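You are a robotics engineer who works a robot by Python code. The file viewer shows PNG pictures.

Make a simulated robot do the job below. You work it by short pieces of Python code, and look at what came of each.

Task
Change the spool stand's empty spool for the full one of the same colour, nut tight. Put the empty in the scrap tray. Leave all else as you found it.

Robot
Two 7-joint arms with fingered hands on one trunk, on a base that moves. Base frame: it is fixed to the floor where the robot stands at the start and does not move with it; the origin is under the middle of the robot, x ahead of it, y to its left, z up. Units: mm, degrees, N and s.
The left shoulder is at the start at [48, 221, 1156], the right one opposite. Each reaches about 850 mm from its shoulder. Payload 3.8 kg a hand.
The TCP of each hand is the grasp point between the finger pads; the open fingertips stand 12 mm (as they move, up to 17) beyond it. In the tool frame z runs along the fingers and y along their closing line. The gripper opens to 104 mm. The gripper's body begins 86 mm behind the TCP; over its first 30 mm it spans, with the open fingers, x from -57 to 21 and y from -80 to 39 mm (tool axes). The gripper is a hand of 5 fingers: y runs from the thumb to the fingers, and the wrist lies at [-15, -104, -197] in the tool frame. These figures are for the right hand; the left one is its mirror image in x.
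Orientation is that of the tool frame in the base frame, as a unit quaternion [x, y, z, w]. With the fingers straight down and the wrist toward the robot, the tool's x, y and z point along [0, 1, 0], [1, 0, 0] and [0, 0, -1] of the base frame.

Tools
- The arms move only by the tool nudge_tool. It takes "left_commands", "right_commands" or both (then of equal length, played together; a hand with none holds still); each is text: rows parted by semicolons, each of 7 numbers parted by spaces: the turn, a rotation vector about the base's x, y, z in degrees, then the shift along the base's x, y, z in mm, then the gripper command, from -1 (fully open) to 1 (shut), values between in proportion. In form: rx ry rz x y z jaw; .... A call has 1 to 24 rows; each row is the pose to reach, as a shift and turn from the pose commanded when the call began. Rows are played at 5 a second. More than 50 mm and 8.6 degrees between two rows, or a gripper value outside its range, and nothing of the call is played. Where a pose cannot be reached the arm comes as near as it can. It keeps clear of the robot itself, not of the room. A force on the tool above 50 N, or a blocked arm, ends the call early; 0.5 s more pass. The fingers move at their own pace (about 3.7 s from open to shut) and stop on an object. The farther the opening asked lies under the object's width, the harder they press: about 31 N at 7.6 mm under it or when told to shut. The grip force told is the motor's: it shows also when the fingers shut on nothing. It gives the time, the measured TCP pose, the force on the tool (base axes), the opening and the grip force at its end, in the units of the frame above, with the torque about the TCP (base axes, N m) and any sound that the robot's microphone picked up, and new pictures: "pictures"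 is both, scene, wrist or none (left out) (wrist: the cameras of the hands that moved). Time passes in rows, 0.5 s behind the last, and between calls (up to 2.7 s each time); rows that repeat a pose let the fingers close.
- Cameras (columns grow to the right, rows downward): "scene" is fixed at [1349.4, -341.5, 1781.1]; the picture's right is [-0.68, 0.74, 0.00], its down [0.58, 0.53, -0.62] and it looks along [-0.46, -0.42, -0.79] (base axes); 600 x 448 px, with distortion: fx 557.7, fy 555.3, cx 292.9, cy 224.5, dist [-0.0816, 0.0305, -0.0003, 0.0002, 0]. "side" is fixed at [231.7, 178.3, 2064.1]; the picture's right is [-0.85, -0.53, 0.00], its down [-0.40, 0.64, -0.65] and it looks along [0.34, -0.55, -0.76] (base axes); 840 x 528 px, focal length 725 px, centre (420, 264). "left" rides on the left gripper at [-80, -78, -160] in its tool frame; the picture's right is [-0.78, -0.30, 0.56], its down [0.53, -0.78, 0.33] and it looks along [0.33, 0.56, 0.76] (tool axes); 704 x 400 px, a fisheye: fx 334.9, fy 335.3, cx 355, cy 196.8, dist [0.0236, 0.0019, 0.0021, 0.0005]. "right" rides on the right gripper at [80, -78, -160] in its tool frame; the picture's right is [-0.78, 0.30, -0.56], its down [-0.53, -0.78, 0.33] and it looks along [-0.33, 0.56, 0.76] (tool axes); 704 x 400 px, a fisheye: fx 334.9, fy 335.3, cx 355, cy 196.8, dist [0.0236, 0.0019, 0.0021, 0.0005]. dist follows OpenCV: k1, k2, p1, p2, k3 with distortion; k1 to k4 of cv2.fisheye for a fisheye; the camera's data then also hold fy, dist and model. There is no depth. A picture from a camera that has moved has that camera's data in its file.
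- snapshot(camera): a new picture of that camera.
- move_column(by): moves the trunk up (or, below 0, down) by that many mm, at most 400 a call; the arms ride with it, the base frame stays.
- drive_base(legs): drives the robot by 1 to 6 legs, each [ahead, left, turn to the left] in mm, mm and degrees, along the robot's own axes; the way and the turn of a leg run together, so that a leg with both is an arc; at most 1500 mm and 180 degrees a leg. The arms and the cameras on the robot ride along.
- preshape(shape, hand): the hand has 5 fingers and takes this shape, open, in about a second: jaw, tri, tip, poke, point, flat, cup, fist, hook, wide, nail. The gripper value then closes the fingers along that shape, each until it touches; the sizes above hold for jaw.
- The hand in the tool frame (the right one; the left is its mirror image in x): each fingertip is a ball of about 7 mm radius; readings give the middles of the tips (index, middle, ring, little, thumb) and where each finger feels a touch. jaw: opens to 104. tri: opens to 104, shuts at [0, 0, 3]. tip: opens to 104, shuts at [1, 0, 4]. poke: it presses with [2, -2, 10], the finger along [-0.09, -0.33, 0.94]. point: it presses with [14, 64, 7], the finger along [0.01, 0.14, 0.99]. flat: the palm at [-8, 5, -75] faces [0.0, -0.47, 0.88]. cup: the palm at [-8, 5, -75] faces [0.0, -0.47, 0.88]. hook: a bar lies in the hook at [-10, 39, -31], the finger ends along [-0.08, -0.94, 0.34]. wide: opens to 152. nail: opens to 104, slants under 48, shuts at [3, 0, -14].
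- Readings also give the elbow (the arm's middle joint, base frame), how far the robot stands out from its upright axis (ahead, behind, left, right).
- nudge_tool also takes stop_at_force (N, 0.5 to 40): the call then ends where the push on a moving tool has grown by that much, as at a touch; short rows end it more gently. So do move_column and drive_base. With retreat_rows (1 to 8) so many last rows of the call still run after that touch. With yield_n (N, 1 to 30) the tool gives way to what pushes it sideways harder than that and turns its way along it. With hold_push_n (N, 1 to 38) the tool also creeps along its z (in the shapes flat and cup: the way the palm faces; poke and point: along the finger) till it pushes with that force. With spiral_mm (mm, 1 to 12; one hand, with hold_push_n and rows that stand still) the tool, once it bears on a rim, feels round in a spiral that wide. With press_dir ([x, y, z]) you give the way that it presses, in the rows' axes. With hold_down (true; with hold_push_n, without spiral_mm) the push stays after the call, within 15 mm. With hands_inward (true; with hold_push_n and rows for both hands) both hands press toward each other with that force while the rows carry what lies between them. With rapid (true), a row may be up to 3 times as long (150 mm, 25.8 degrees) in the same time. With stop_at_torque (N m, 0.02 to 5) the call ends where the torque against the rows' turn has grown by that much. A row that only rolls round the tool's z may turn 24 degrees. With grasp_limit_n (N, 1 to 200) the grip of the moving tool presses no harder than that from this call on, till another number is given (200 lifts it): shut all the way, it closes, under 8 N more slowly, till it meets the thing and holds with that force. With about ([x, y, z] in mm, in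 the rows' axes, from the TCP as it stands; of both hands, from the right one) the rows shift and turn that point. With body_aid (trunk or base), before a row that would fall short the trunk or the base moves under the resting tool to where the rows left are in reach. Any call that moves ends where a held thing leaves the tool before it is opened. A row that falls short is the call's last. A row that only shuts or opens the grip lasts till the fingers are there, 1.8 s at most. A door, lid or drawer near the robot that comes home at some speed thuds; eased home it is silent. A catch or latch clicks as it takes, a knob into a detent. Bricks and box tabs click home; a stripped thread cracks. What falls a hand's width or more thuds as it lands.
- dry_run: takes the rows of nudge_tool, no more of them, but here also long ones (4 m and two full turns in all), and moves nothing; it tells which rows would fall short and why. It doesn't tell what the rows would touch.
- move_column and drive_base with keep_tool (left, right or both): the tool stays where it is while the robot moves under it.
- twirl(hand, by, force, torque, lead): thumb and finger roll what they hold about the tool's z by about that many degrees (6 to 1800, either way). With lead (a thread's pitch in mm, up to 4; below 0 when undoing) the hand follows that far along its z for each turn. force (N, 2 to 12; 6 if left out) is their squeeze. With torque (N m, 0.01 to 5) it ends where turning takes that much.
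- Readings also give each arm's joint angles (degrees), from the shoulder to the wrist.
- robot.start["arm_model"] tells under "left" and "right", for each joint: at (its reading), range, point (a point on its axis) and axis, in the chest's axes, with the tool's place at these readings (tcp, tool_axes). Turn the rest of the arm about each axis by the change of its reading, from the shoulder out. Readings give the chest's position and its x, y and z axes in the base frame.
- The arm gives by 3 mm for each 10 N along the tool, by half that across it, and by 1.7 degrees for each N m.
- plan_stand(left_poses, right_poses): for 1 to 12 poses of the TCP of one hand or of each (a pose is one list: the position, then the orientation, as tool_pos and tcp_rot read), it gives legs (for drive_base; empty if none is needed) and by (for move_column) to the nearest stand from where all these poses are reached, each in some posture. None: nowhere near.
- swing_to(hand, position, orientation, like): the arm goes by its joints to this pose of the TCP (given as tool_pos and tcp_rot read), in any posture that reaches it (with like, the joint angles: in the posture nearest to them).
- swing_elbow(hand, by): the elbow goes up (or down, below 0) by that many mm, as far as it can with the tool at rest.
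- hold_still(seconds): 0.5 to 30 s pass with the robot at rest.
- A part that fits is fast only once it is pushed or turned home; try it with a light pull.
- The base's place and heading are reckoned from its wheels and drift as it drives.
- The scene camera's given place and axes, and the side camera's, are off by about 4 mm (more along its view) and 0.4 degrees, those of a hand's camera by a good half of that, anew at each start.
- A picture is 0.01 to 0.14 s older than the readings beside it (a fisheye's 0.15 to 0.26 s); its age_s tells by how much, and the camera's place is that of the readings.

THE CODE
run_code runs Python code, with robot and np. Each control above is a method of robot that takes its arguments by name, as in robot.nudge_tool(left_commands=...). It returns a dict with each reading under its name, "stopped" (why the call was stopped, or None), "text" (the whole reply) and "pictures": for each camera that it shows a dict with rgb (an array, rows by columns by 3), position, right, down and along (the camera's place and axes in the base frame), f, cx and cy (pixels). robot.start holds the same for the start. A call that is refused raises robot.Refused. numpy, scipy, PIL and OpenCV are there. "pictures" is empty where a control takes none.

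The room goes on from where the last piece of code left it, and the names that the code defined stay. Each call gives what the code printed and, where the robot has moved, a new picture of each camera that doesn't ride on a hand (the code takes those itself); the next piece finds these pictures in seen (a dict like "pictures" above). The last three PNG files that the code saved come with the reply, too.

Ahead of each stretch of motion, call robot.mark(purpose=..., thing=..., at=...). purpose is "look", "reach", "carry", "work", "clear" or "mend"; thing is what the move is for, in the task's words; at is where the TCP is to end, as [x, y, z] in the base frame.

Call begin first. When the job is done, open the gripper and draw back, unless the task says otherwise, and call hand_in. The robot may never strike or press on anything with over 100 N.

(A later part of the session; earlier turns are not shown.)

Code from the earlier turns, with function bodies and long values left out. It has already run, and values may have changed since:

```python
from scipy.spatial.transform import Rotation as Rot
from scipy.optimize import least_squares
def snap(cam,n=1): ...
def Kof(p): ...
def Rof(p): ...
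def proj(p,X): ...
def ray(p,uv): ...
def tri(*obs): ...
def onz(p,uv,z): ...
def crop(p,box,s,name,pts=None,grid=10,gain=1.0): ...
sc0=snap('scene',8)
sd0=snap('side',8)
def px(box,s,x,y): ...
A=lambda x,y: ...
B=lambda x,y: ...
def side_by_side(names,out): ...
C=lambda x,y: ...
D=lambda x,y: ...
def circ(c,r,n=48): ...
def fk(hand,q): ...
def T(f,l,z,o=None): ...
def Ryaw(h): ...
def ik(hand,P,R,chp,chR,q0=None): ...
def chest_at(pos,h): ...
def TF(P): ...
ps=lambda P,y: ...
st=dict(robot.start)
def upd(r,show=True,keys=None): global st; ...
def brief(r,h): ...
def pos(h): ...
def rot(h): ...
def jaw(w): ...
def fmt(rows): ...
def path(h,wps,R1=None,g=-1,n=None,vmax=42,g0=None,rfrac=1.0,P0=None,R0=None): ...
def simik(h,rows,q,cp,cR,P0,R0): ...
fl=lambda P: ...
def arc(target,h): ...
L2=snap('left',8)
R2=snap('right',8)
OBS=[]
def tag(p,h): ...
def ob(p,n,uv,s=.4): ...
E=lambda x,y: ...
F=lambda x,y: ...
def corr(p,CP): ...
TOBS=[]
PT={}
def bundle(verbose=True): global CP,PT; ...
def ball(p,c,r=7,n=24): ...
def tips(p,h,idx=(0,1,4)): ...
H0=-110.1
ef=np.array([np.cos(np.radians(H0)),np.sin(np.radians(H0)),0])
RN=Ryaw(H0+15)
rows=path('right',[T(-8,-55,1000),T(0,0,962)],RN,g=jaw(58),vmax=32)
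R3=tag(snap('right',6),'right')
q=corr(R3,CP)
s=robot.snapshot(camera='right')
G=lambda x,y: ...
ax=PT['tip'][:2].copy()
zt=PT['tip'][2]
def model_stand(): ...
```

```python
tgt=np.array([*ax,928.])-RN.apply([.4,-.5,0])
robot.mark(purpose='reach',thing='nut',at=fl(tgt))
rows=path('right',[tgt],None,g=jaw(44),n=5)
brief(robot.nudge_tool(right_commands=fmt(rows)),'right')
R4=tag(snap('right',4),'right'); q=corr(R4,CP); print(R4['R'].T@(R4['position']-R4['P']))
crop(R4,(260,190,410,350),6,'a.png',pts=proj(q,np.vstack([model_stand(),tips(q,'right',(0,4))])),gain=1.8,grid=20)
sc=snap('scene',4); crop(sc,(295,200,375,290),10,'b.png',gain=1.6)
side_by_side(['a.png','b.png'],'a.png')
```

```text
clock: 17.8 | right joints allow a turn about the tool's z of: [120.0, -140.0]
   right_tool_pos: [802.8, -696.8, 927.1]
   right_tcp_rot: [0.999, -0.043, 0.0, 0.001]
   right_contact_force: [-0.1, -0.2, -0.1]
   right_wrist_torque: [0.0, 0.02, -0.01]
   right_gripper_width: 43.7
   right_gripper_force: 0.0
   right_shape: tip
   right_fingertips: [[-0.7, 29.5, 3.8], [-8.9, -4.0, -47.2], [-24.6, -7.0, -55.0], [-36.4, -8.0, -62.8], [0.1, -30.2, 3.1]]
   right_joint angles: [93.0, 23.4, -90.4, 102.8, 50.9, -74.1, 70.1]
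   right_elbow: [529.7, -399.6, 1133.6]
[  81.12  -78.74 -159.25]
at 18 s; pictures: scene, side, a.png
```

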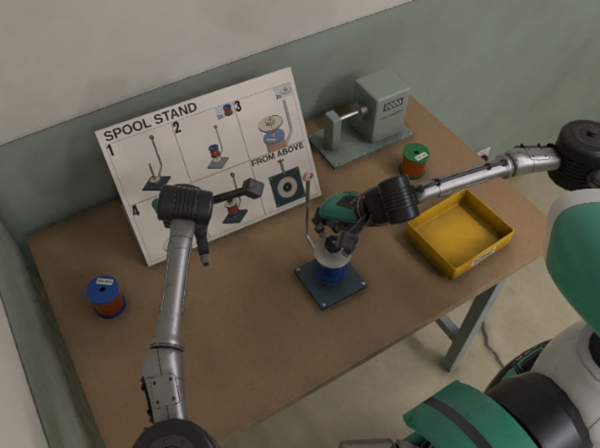

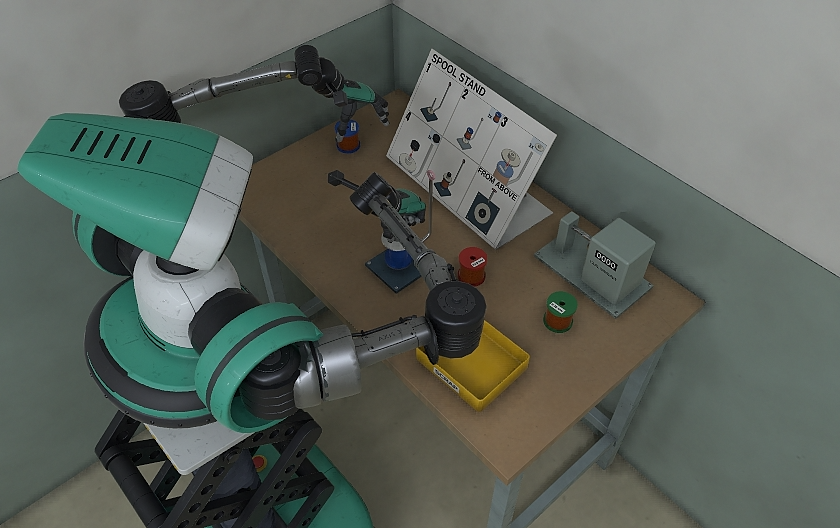

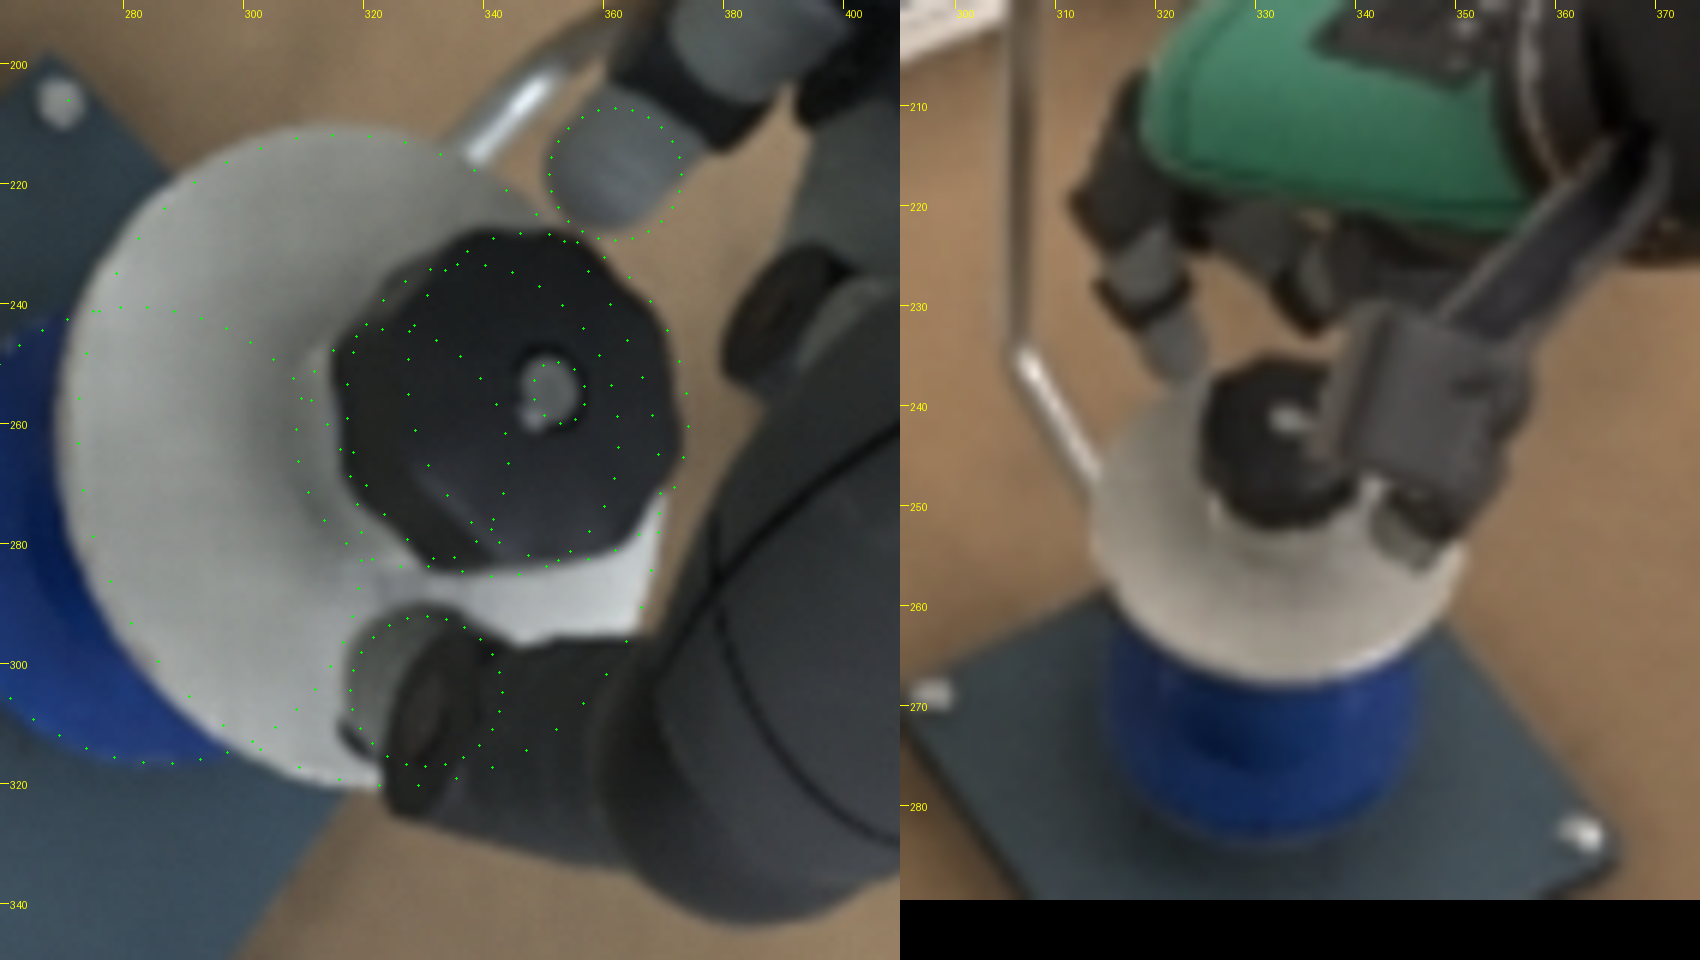

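```python
robot.mark(purpose='work',thing='nut',at=fl([*ax,929]))
brief(robot.nudge_tool(right_commands=fmt([[0,0,0,1.1,0,0.3,jaw(36)]])),'right')
r=brief(robot.twirl(hand='right',by=-390,force=10,torque=0.8,lead=-1.0),'right')
R5=tag(snap('right',4),'right'); q=corr(R5,CP); print(R5['R'].T@(R5['position']-R5['P']))
crop(R5,(260,190,410,350),6,'a.png',pts=proj(q,np.vstack([model_stand(),tips(q,'right',(0,4))])),gain=1.8,grid=20)
sc=snap('scene',4); crop(sc,(295,200,375,290),10,'b.png',gain=1.6)
side_by_side(['a.png','b.png'],'a.png')
```

```text
clock: 18.4 | right joints allow a turn about the tool's z of: [120.0, -140.0]
   right_tool_pos: [802.3, -696.7, 927.7]
   right_tcp_rot: [0.999, -0.043, 0.0, 0.001]
   right_contact_force: [0.0, 0.2, 0.1]
   right_wrist_torque: [-0.01, -0.01, -0.03]
   right_gripper_width: 35.7
   right_gripper_force: 0.1
   right_shape: tip
   right_fingertips: [[0.7, 20.6, 4.1], [-7.2, -3.7, -48.5], [-25.5, -6.9, -56.2], [-36.4, -8.0, -62.8], [0.1, -21.9, 1.3]]
   right_touch: [[-0.5, 15.8, 3.4], -, -, -, [0.6, -15.5, 2.1]]
   right_joint angles: [93.1, 23.3, -90.3, 102.9, 50.9, -74.2, 70.2]
   right_elbow: [530.8, -399.8, 1131.8]
clock: 53.5 | fingers rolled: -390.0 | strokes: 4
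   right_tool_pos: [804.8, -696.1, 927.9]
   right_tcp_rot: [0.976, 0.216, 0.001, 0.006]
   right_contact_force: [-0.1, -0.1, 0.1]
   right_mean force: [-0.23, -0.26, 0.08]
   right_wrist_torque: [0.02, 0.03, 0.01]
   right_gripper_width: 42.1
   right_gripper_force: 0.0
   right_shape: tip
   right_fingertips: [[1.0, 28.1, 3.8], [-7.2, -3.2, -46.4], [-24.5, -5.4, -55.8], [-36.4, -8.0, -62.8], [-0.5, -28.0, 2.8]]
   right_joint angles: [81.9, 27.9, -77.3, 100.9, 60.0, -64.0, 28.9]
   right_elbow: [512.3, -377.7, 1088.7]
[  81.83  -77.16 -161.5 ]
at 53 s; pictures: scene, side, a.png
```

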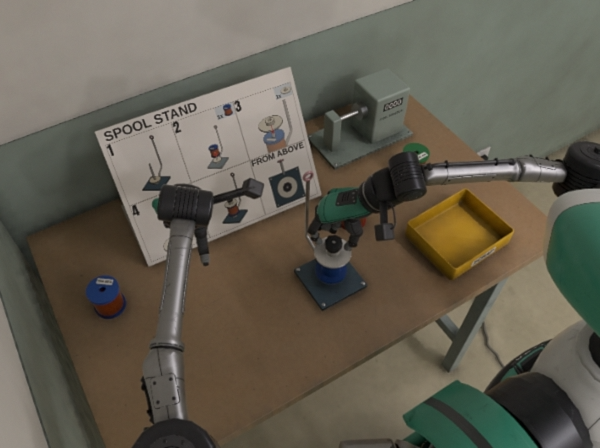

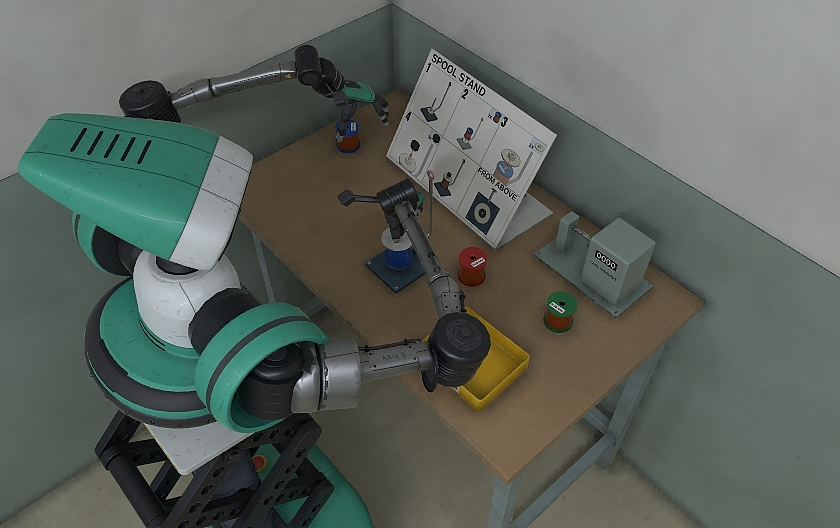

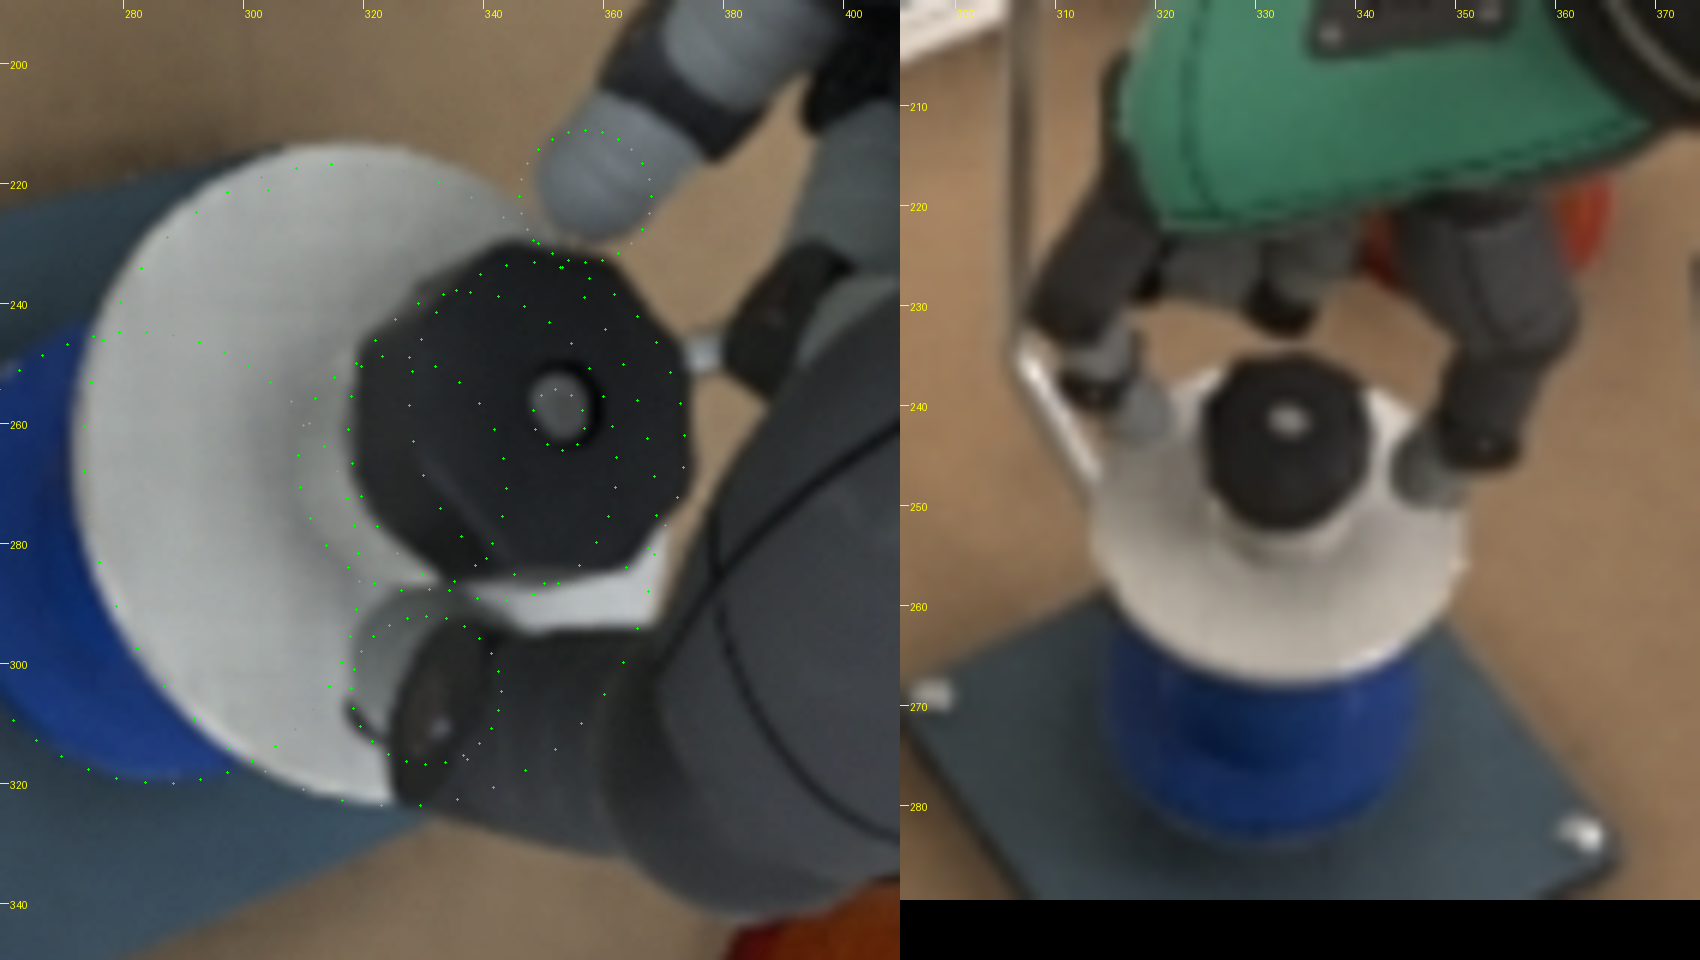

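```python
def look_nut(name='a.png'):
    R=tag(snap('right',4),'right'); q=corr(R,CP)
    crop(R,(260,190,410,350),6,name,gain=1.8,grid=20)
    sc=snap('scene',4); crop(sc,(295,200,375,290),10,'_b.png',gain=1.6)
    side_by_side([name,'_b.png'],name); return R,sc
robot.mark(purpose='work',thing='nut',at=fl([*ax,932]))
r=brief(robot.twirl(hand='right',by=-1080,force=8,lead=-1.0),'right')
R6,sc6=look_nut()
```

```text
clock: 119.5 | fingers rolled: -760.0 | strokes: 7
   right_tool_pos: [804.8, -695.3, 932.8]
   right_tcp_rot: [0.385, 0.923, -0.004, 0.007]
   right_contact_force: [-0.4, 0.0, -0.7]
   right_mean force: [-0.11, 0.13, 0.05]
   right_wrist_torque: [0.01, -0.02, 0.01]
   right_gripper_width: 36.4
   right_gripper_force: 0.1
   right_shape: tip
   right_fingertips: [[0.0, 25.1, 4.5], [-8.6, -4.3, -47.3], [-24.8, -7.1, -56.9], [-36.4, -8.0, -62.8], [-0.2, -26.5, 2.6]]
   right_joint angles: [84.2, -7.8, -57.3, 34.2, 89.1, -111.7, -109.8]
   right_elbow: [672.5, -457.1, 1109.0]
at 120 s; pictures: scene, side, a.png
```

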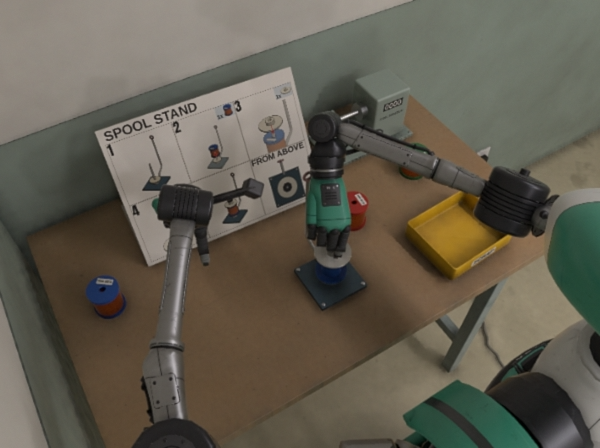

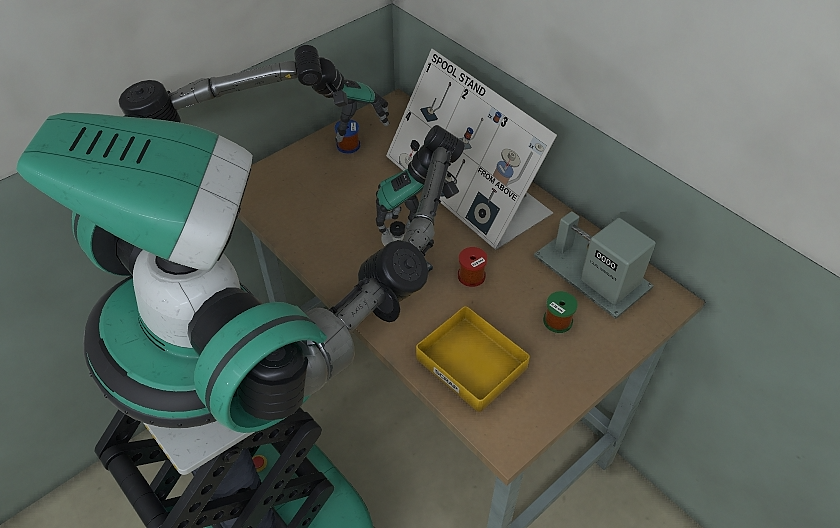

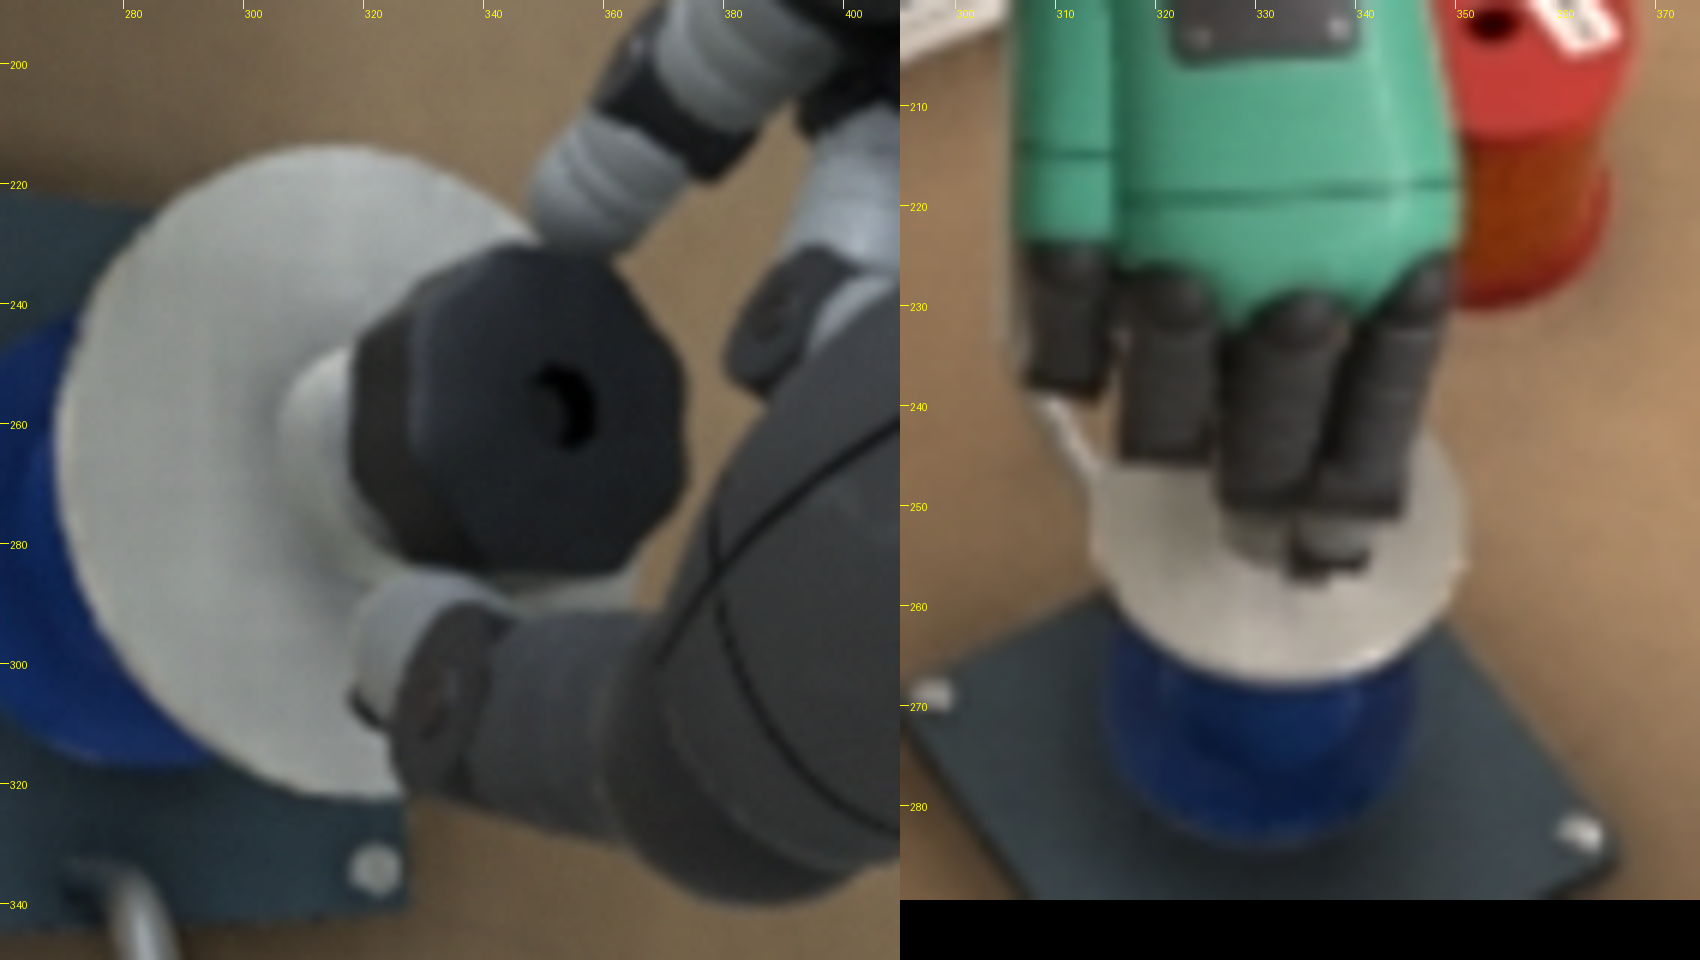

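```python
print(r['stopped']); print(r['text'])
crop(R6,(0,0,704,400),2,'a.png',gain=1.5,grid=50,pts=proj(corr(R6,CP),np.vstack([model_stand(),PT['ring']])))
L3=tag(snap('left',4),'left'); crop(L3,(450,0,704,300),4,'b.png',gain=1.8,grid=50)
sd=snap('side',4); crop(sd,(350,120,480,290),7,'c.png',gain=1.7,pts=proj(corr(sd0,CP),PT['ring']))
print('ring in tool',rot('right').inv().apply(PT['ring']-pos('right')))
```

```text
None
clock: 119.5
left_tool_pos: [989.2, -860.7, 1009.3]
left_tcp_rot: [0.967, -0.256, 0.002, -0.002]
left_contact_force: [-0.1, -0.4, 0.0]
left_mean force: [-0.14, -0.1, -0.12]
left_wrist_torque: [0.0, -0.01, 0.0]
left_gripper_width: 103.6
left_gripper_force: 0.0
left_shape: jaw
left_fingertips: [[-6.0, 58.1, 3.5], [11.0, 59.2, 3.9], [27.3, 60.0, 0.4], [42.7, 57.2, -19.0], [-0.2, -58.9, 1.9]]
left_joint angles: [95.0, 60.6, -78.7, 93.3, -105.5, 65.3, -155.4]
left_elbow: [1291.2, -556.4, 1158.1]
right_tool_pos: [804.8, -695.3, 932.8]
right_tcp_rot: [0.385, 0.923, -0.004, 0.007]
right_contact_force: [-0.4, 0.0, -0.7]
right_mean force: [-0.11, 0.13, 0.05]
right_wrist_torque: [0.01, -0.02, 0.01]
right_gripper_width: 36.4
right_gripper_force: 0.1
right_shape: tip
right_fingertips: [[0.0, 25.1, 4.5], [-8.6, -4.3, -47.3], [-24.8, -7.1, -56.9], [-36.4, -8.0, -62.8], [-0.2, -26.5, 2.6]]
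right_joint angles: [84.2, -7.8, -57.3, 34.2, 89.1, -111.7, -109.8]
right_elbow: [672.5, -457.1, 1109.0]
trunk travel left (down, up): [-234.0, 222.0]
robot x, y, heading: [926.9, -199.6, -109.8]
stands out: [683.0, 376.0, 531.0, 332.0]
chest position: [926.0, -205.5, 1161.5]
chest axes: [[-0.3334, -0.9338, -0.1301], [0.9418, -0.3362, -0.0001], [-0.0436, -0.1226, 0.9915]]
fingers rolled: -760.0
strokes: 7
ring in tool [-42.39 -87.07 -94.15]
at 120 s; pictures: a.png, b.png, c.png
```

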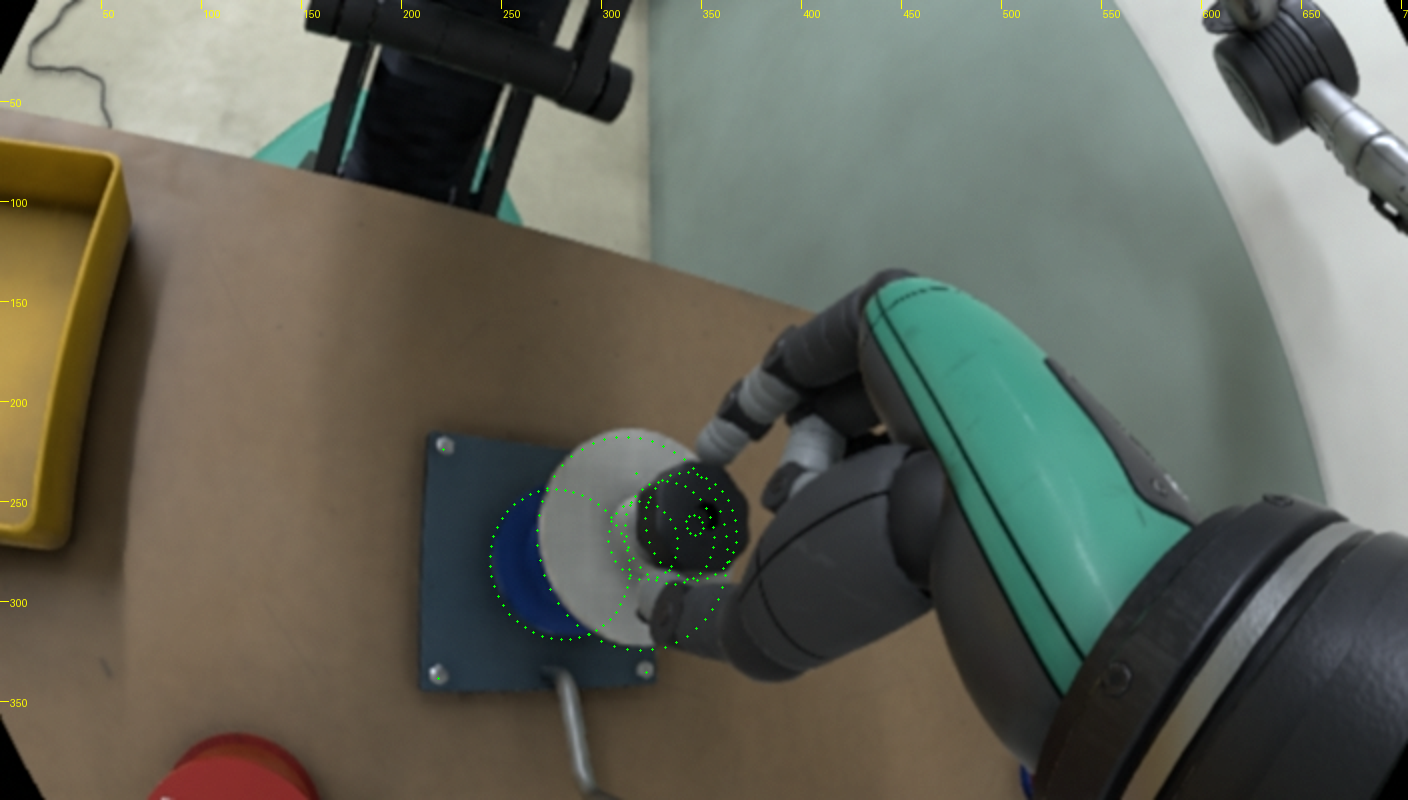

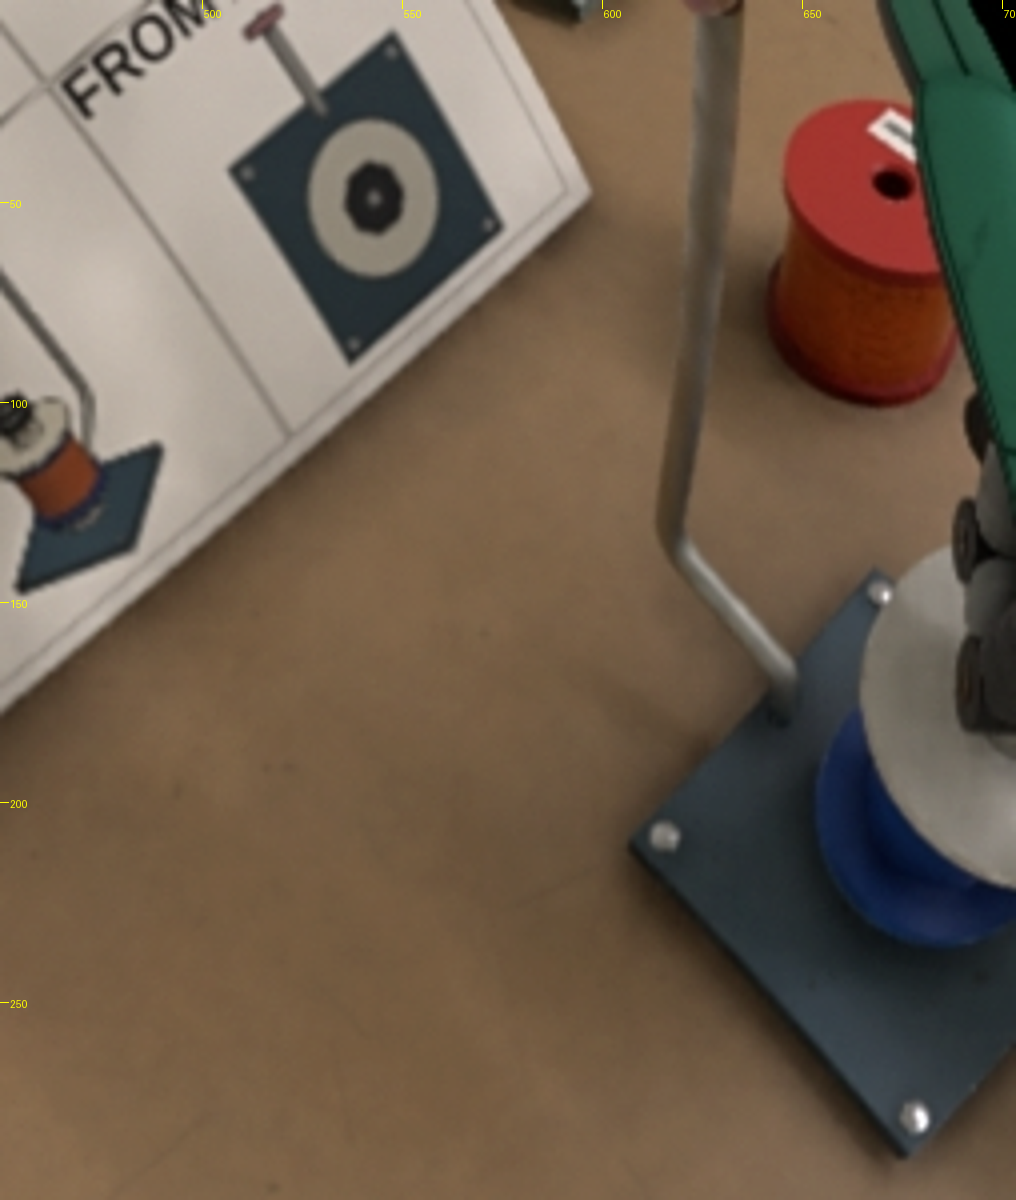

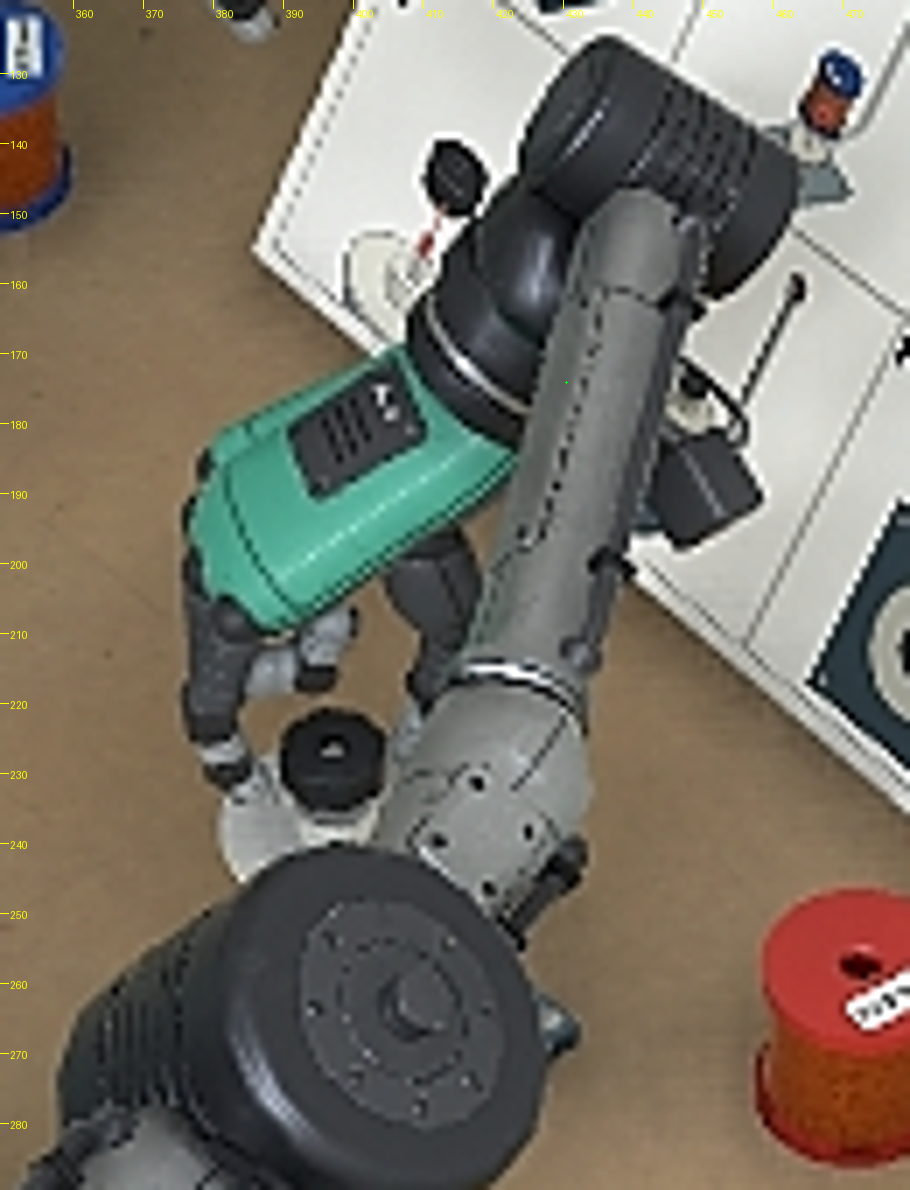

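```python
for p in (R4,R5,R6): print(p['position'],p['P'])
crop(R4,(190,185,400,375),4,'a.png',gain=2.2,grid=20,pts=proj(corr(R4,CP),[PT[k] for k in('s1','s2','s3','s4','tip')]))
crop(R6,(190,185,400,375),4,'b.png',gain=2.2,grid=20,pts=proj(corr(R6,CP),[PT[k] for k in('s1','s2','s3','s4','tip')]))
side_by_side(['a.png','b.png'],'a.png')
crop(sd0,(380,212,415,252),18,'b.png',gain=1.7,grid=5); crop(sd,(380,212,415,252),18,'c.png',gain=1.7,grid=5)
side_by_side(['b.png','c.png'],'b.png')
print(proj(corr(sd0,CP),[[*ax,930],[*ax,940]]))
for p in (sd0,sd): print(p['rgbf'][217:241,394:400].mean((1,2)).round(0))
```

```text
[ 890.4 -625.  1086.2] [ 802.8 -696.8  927.1]
[ 845.7 -589.8 1088.4] [ 804.8 -696.1  927.9]
[ 691.1 -689.8 1090.8] [ 804.8 -695.3  932.8]
[[397.32 227.85]
 [397.21 224.63]]
[ 84.  84.  86.  86.  91.  76.  17.  31.  31.  31.  73.  58.  28.  35.  37.  41.  41.  33.  32.  15.  83. 149. 144. 140.]
[ 35.  37.  59.  69.  31.  13.  19.  21.  10.  22.  47.  17.  24.  24.  34.  24.  24.  22.  19.  65.  51. 110. 119.  67.]
at 120 s; pictures: a.png, b.png
```

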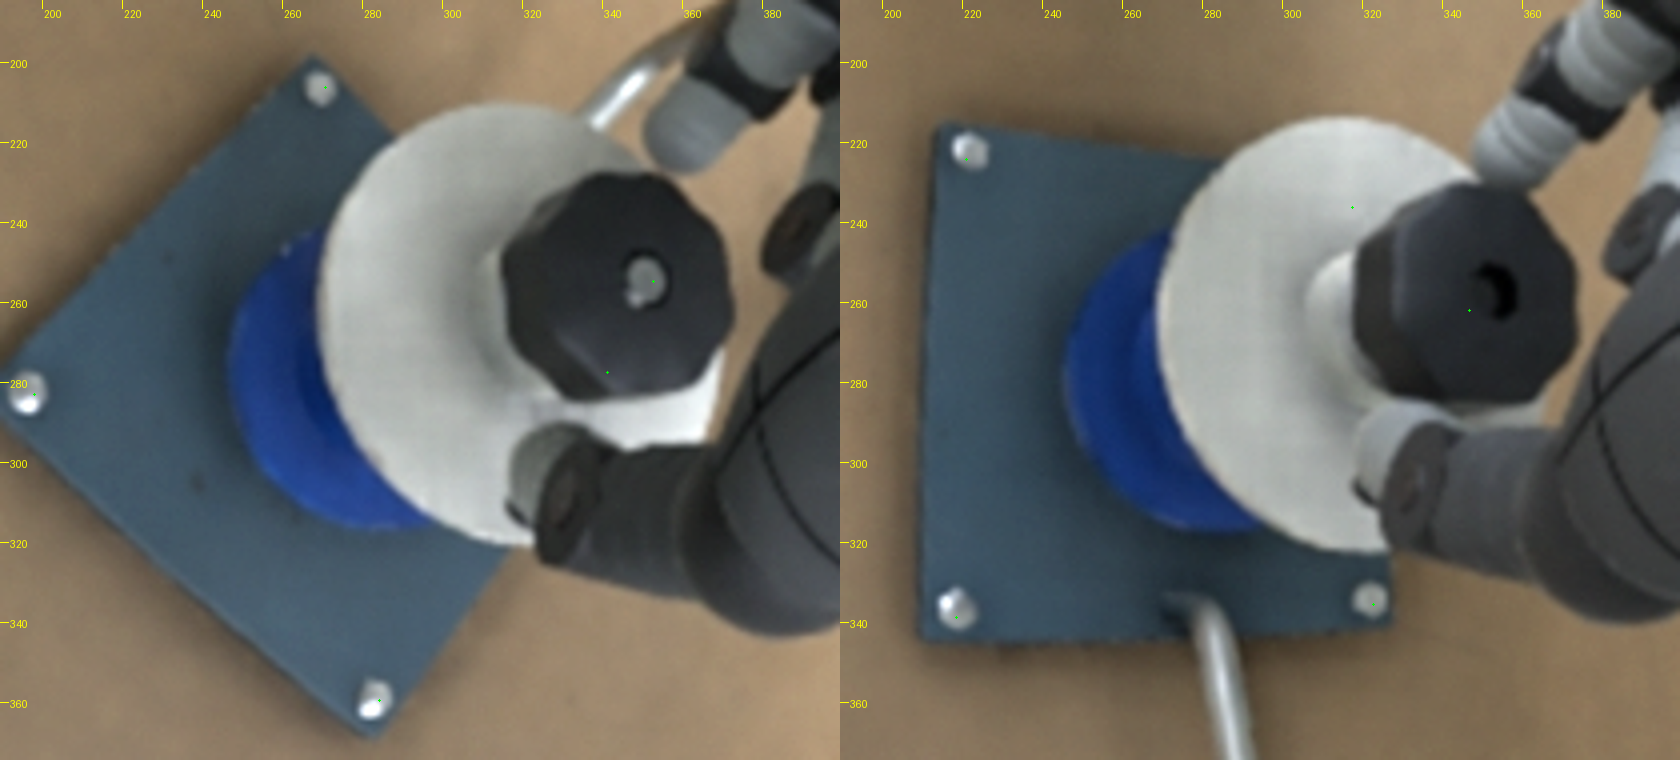

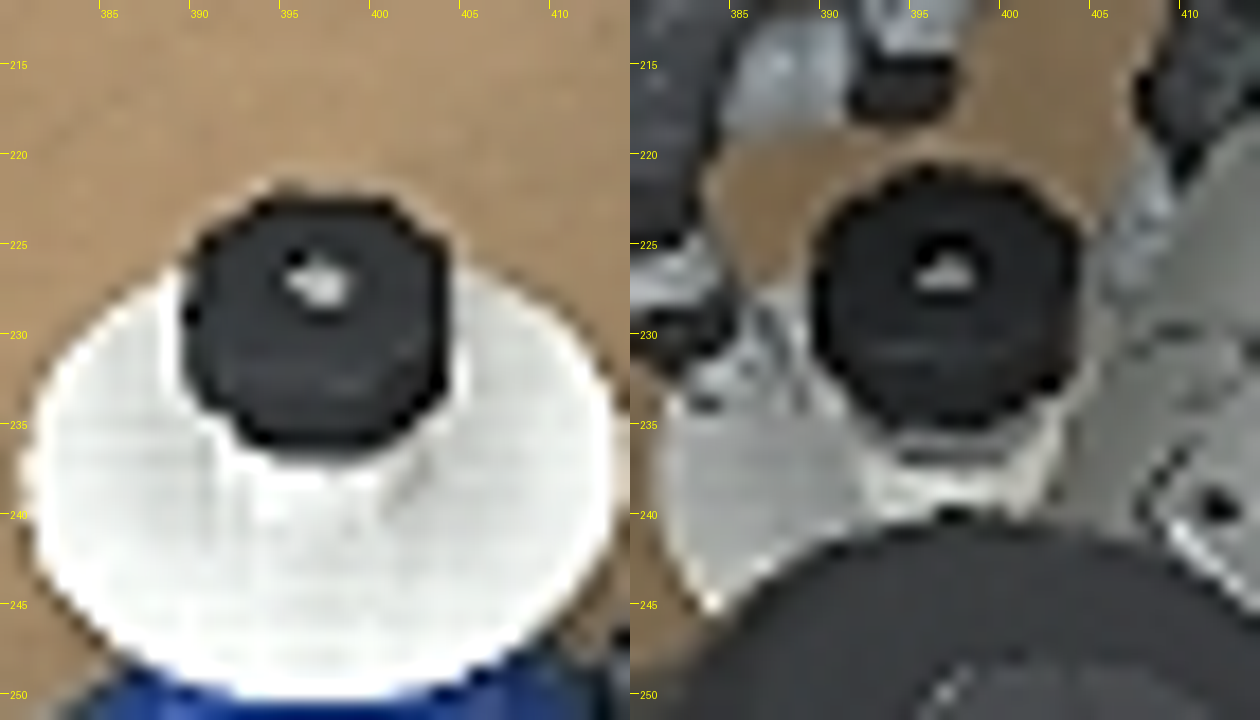

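```python
def yaw(h):
    y=rot(h).apply([0,1,0]); return (np.degrees(np.arctan2(y[1],y[0]))-H0+180)%360-180
def rewind(to,w=40):
    d=to-yaw('right'); n=int(np.ceil(abs(d)/20))+1
    t=(np.arange(n)+.5)/n; v=np.minimum(1,np.minimum(t,1-t)*n); u=np.cumsum(v)/v.sum()
    z=-rot('right').apply([0,0,1])
    return robot.nudge_tool(right_commands=fmt([[0,0,d*ui,0,0,0,jaw(w)] for ui in u]))
robot.mark(purpose='work',thing='nut',at=fl([*ax,935]))
brief(rewind(-10),'right')
r=brief(robot.twirl(hand='right',by=-840,force=8,lead=-1.25),'right'); print(r['stopped'],yaw('right'))
R7,sc7=look_nut(); print(R7['position'])
```

```text
clock: 122.0 | right joints allow a turn about the tool's z of: [90.0, -170.0]
   right_tool_pos: [804.3, -695.1, 932.2]
   right_tcp_rot: [0.965, -0.261, -0.007, -0.001]
   right_contact_force: [0.1, -0.7, 0.2]
   right_wrist_torque: [-0.02, -0.04, 0.0]
   right_gripper_width: 38.6
   right_gripper_force: 0.1
   right_shape: tip
   right_fingertips: [[-0.4, 26.5, 4.1], [-9.1, -4.1, -47.6], [-24.9, -7.4, -54.9], [-36.4, -8.0, -62.8], [-0.2, -26.5, 2.6]]
   right_joint angles: [73.1, 10.8, -69.9, 97.3, 28.9, -103.7, 78.7]
   right_elbow: [584.6, -415.7, 1046.6]
clock: 156.0 | fingers rolled: -510.0 | strokes: 4 | stopped: it has come off its thread and is still held
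   right_tool_pos: [805.0, -695.6, 939.7]
   right_tcp_rot: [0.5, 0.866, 0.005, -0.007]
   right_contact_force: [0.3, -0.5, 0.0]
   right_wrist_torque: [-0.01, 0.0, -0.01]
   right_gripper_width: 24.9
   right_gripper_force: 8.0
   right_shape: tip
   right_fingertips: [[0.2, 20.4, 3.8], [-7.7, -2.1, -57.4], [-25.3, -5.4, -64.5], [-37.1, -6.5, -71.0], [-0.6, -21.9, 2.6]]
   right_touch: [[0.6, 14.9, 4.4], -, -, -, [-0.8, -16.2, 3.0]]
   right_joint angles: [85.6, 0.1, -66.9, 44.3, 102.4, -102.0, -92.7]
   right_elbow: [634.9, -448.8, 1109.0]
it has come off its thread and is still held 140.09773008549075
[ 699.1 -667.2 1101. ]
at 156 s; pictures: scene, side, a.png
```

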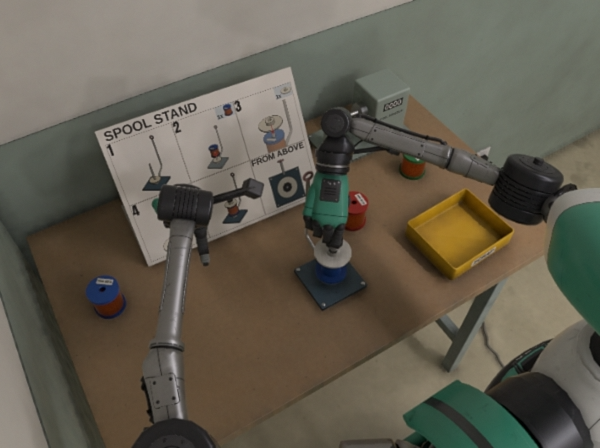

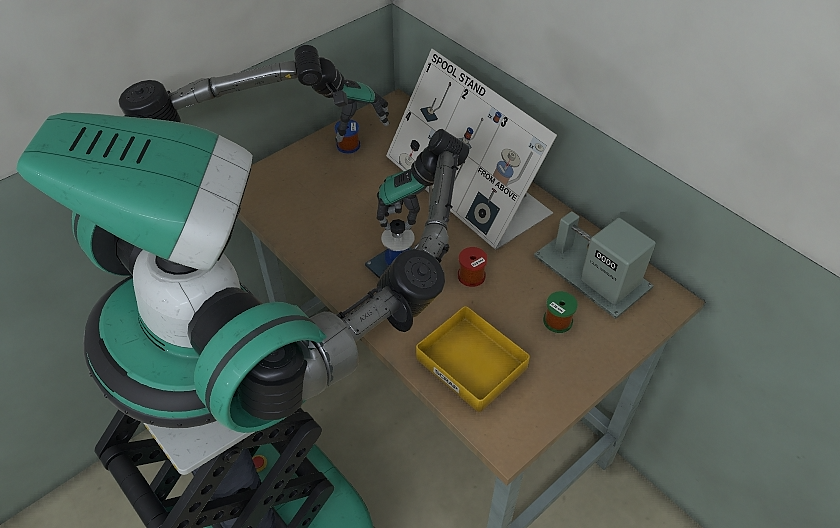

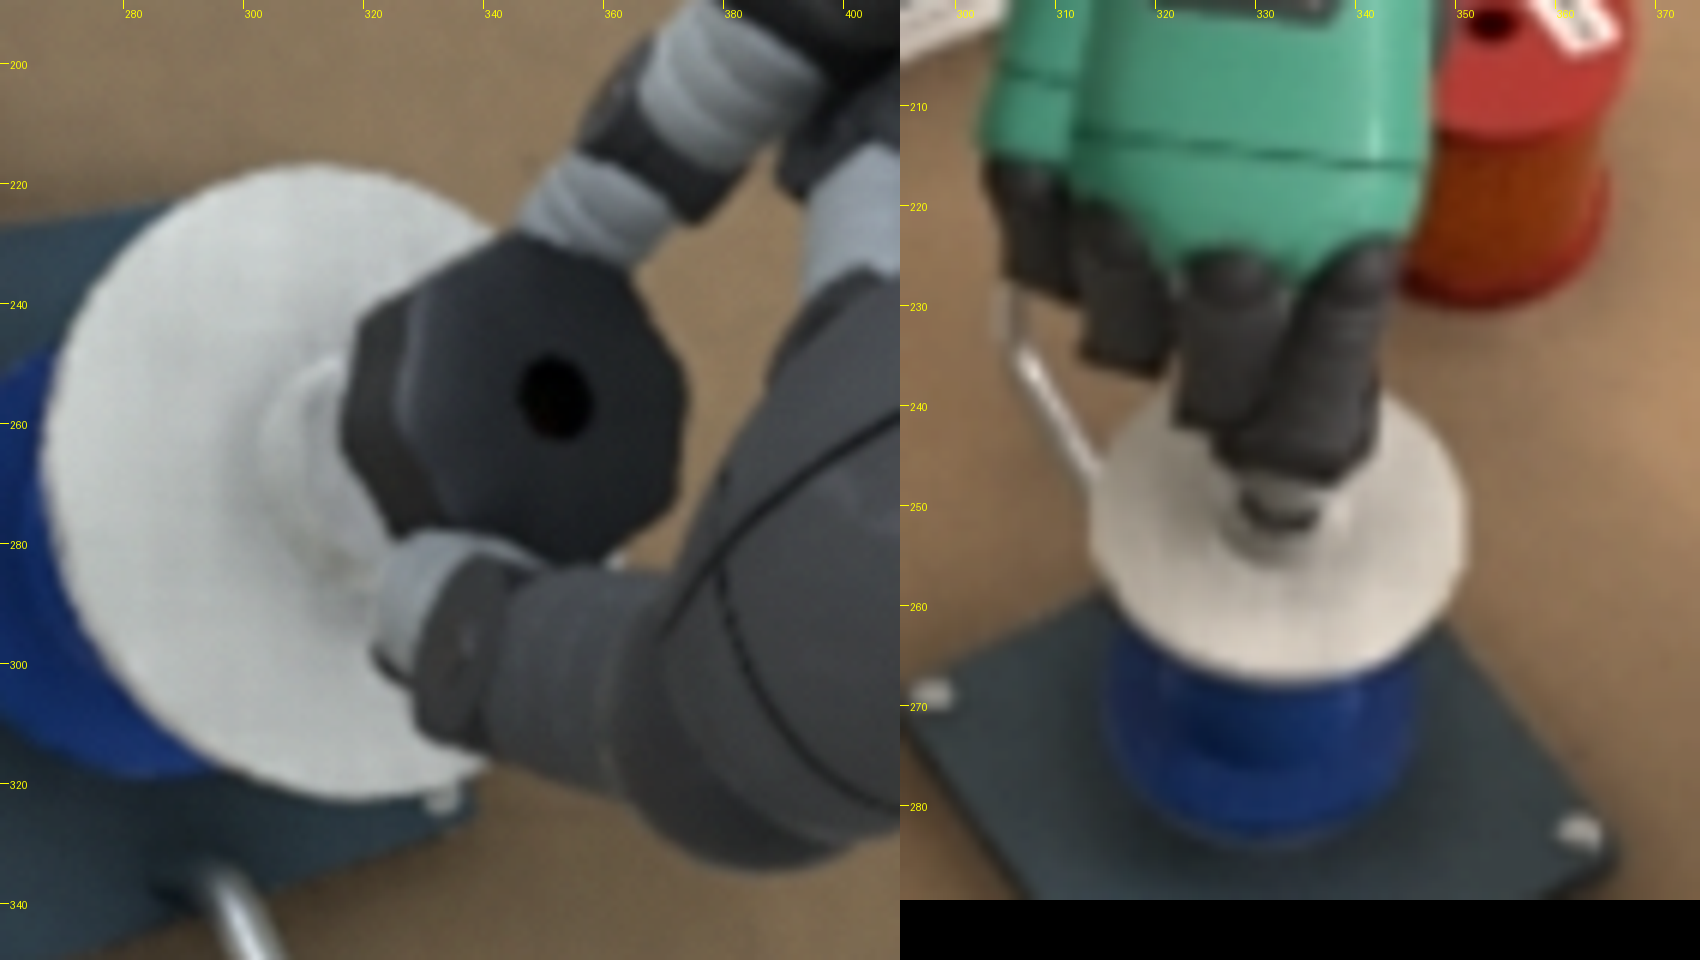

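```python
sd7=snap('side',6); NUT_OFF=dict(P=pos('right'),R=rot('right'))
robot.mark(purpose='reach',thing='cap disc of the spool stand',at=fl(T(0,0,965)))
brief(robot.preshape(shape='tri',hand='left'),'left')
P0=pos('right')
lift=np.array([[0,0,0,0,0,z,1] for z in (3,9,18)])
rr=path('right',[T(-25,-60,985),T(30,-480,1000)],Ryaw(H0+25),g=1,n=21,P0=P0+[0,0,24]); rr[:,5]+=24
rr=np.vstack([lift,rr])
RL=Ryaw(H0-15)
rl=path('left',[T(5,70,1000),T(0,0,965)],RL,g=jaw(56),n=12); rl=np.vstack([[[0,0,0,0,0,0,jaw(56)]]*12,rl])
print(robot.dry_run(left_commands=fmt(rl),right_commands=fmt(rr))['text'])
print([round(float(np.linalg.norm(pos('left')+a[3:6]-P0-b[3:6]))) for a,b in zip(rl,rr)])
```

```text
clock: 156.9
   left_tool_pos: [989.3, -860.7, 1009.3]
   left_tcp_rot: [0.967, -0.255, 0.002, -0.002]
   left_contact_force: [0.1, 0.0, -0.6]
   left_wrist_torque: [-0.02, 0.0, -0.02]
   left_gripper_width: 102.2
   left_gripper_force: 0.0
   left_shape: tri
   left_fingertips: [[-9.3, 57.4, 3.0], [9.2, 59.0, 3.9], [25.2, -7.2, -49.9], [36.7, -9.0, -55.1], [-0.2, -58.9, 1.9]]
   left_joint angles: [95.0, 60.6, -78.7, 93.3, -105.5, 65.3, -155.3]
   left_elbow: [1291.2, -556.4, 1158.1]
every row is in reach
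left fingertips at the last pose, as now bent (base frame): [[763.0, -740.0, 963.0], [778.0, -751.0, 962.0], [829.0, -706.0, 1016.0], [840.0, -711.0, 1021.0], [838.0, -649.0, 964.0]]
right fingertips at the last pose, as now bent (base frame): [[345.0, -580.0, 996.0], [335.0, -559.0, 1058.0], [318.0, -557.0, 1065.0], [306.0, -557.0, 1071.0], [341.0, -538.0, 997.0]]
[256, 255, 253, 254, 262, 275, 294, 319, 349, 379, 409, 439, 464, 481, 489, 492, 495, 498, 501, 499, 492, 486, 483, 482]
at 157 s; pictures: scene, side
```

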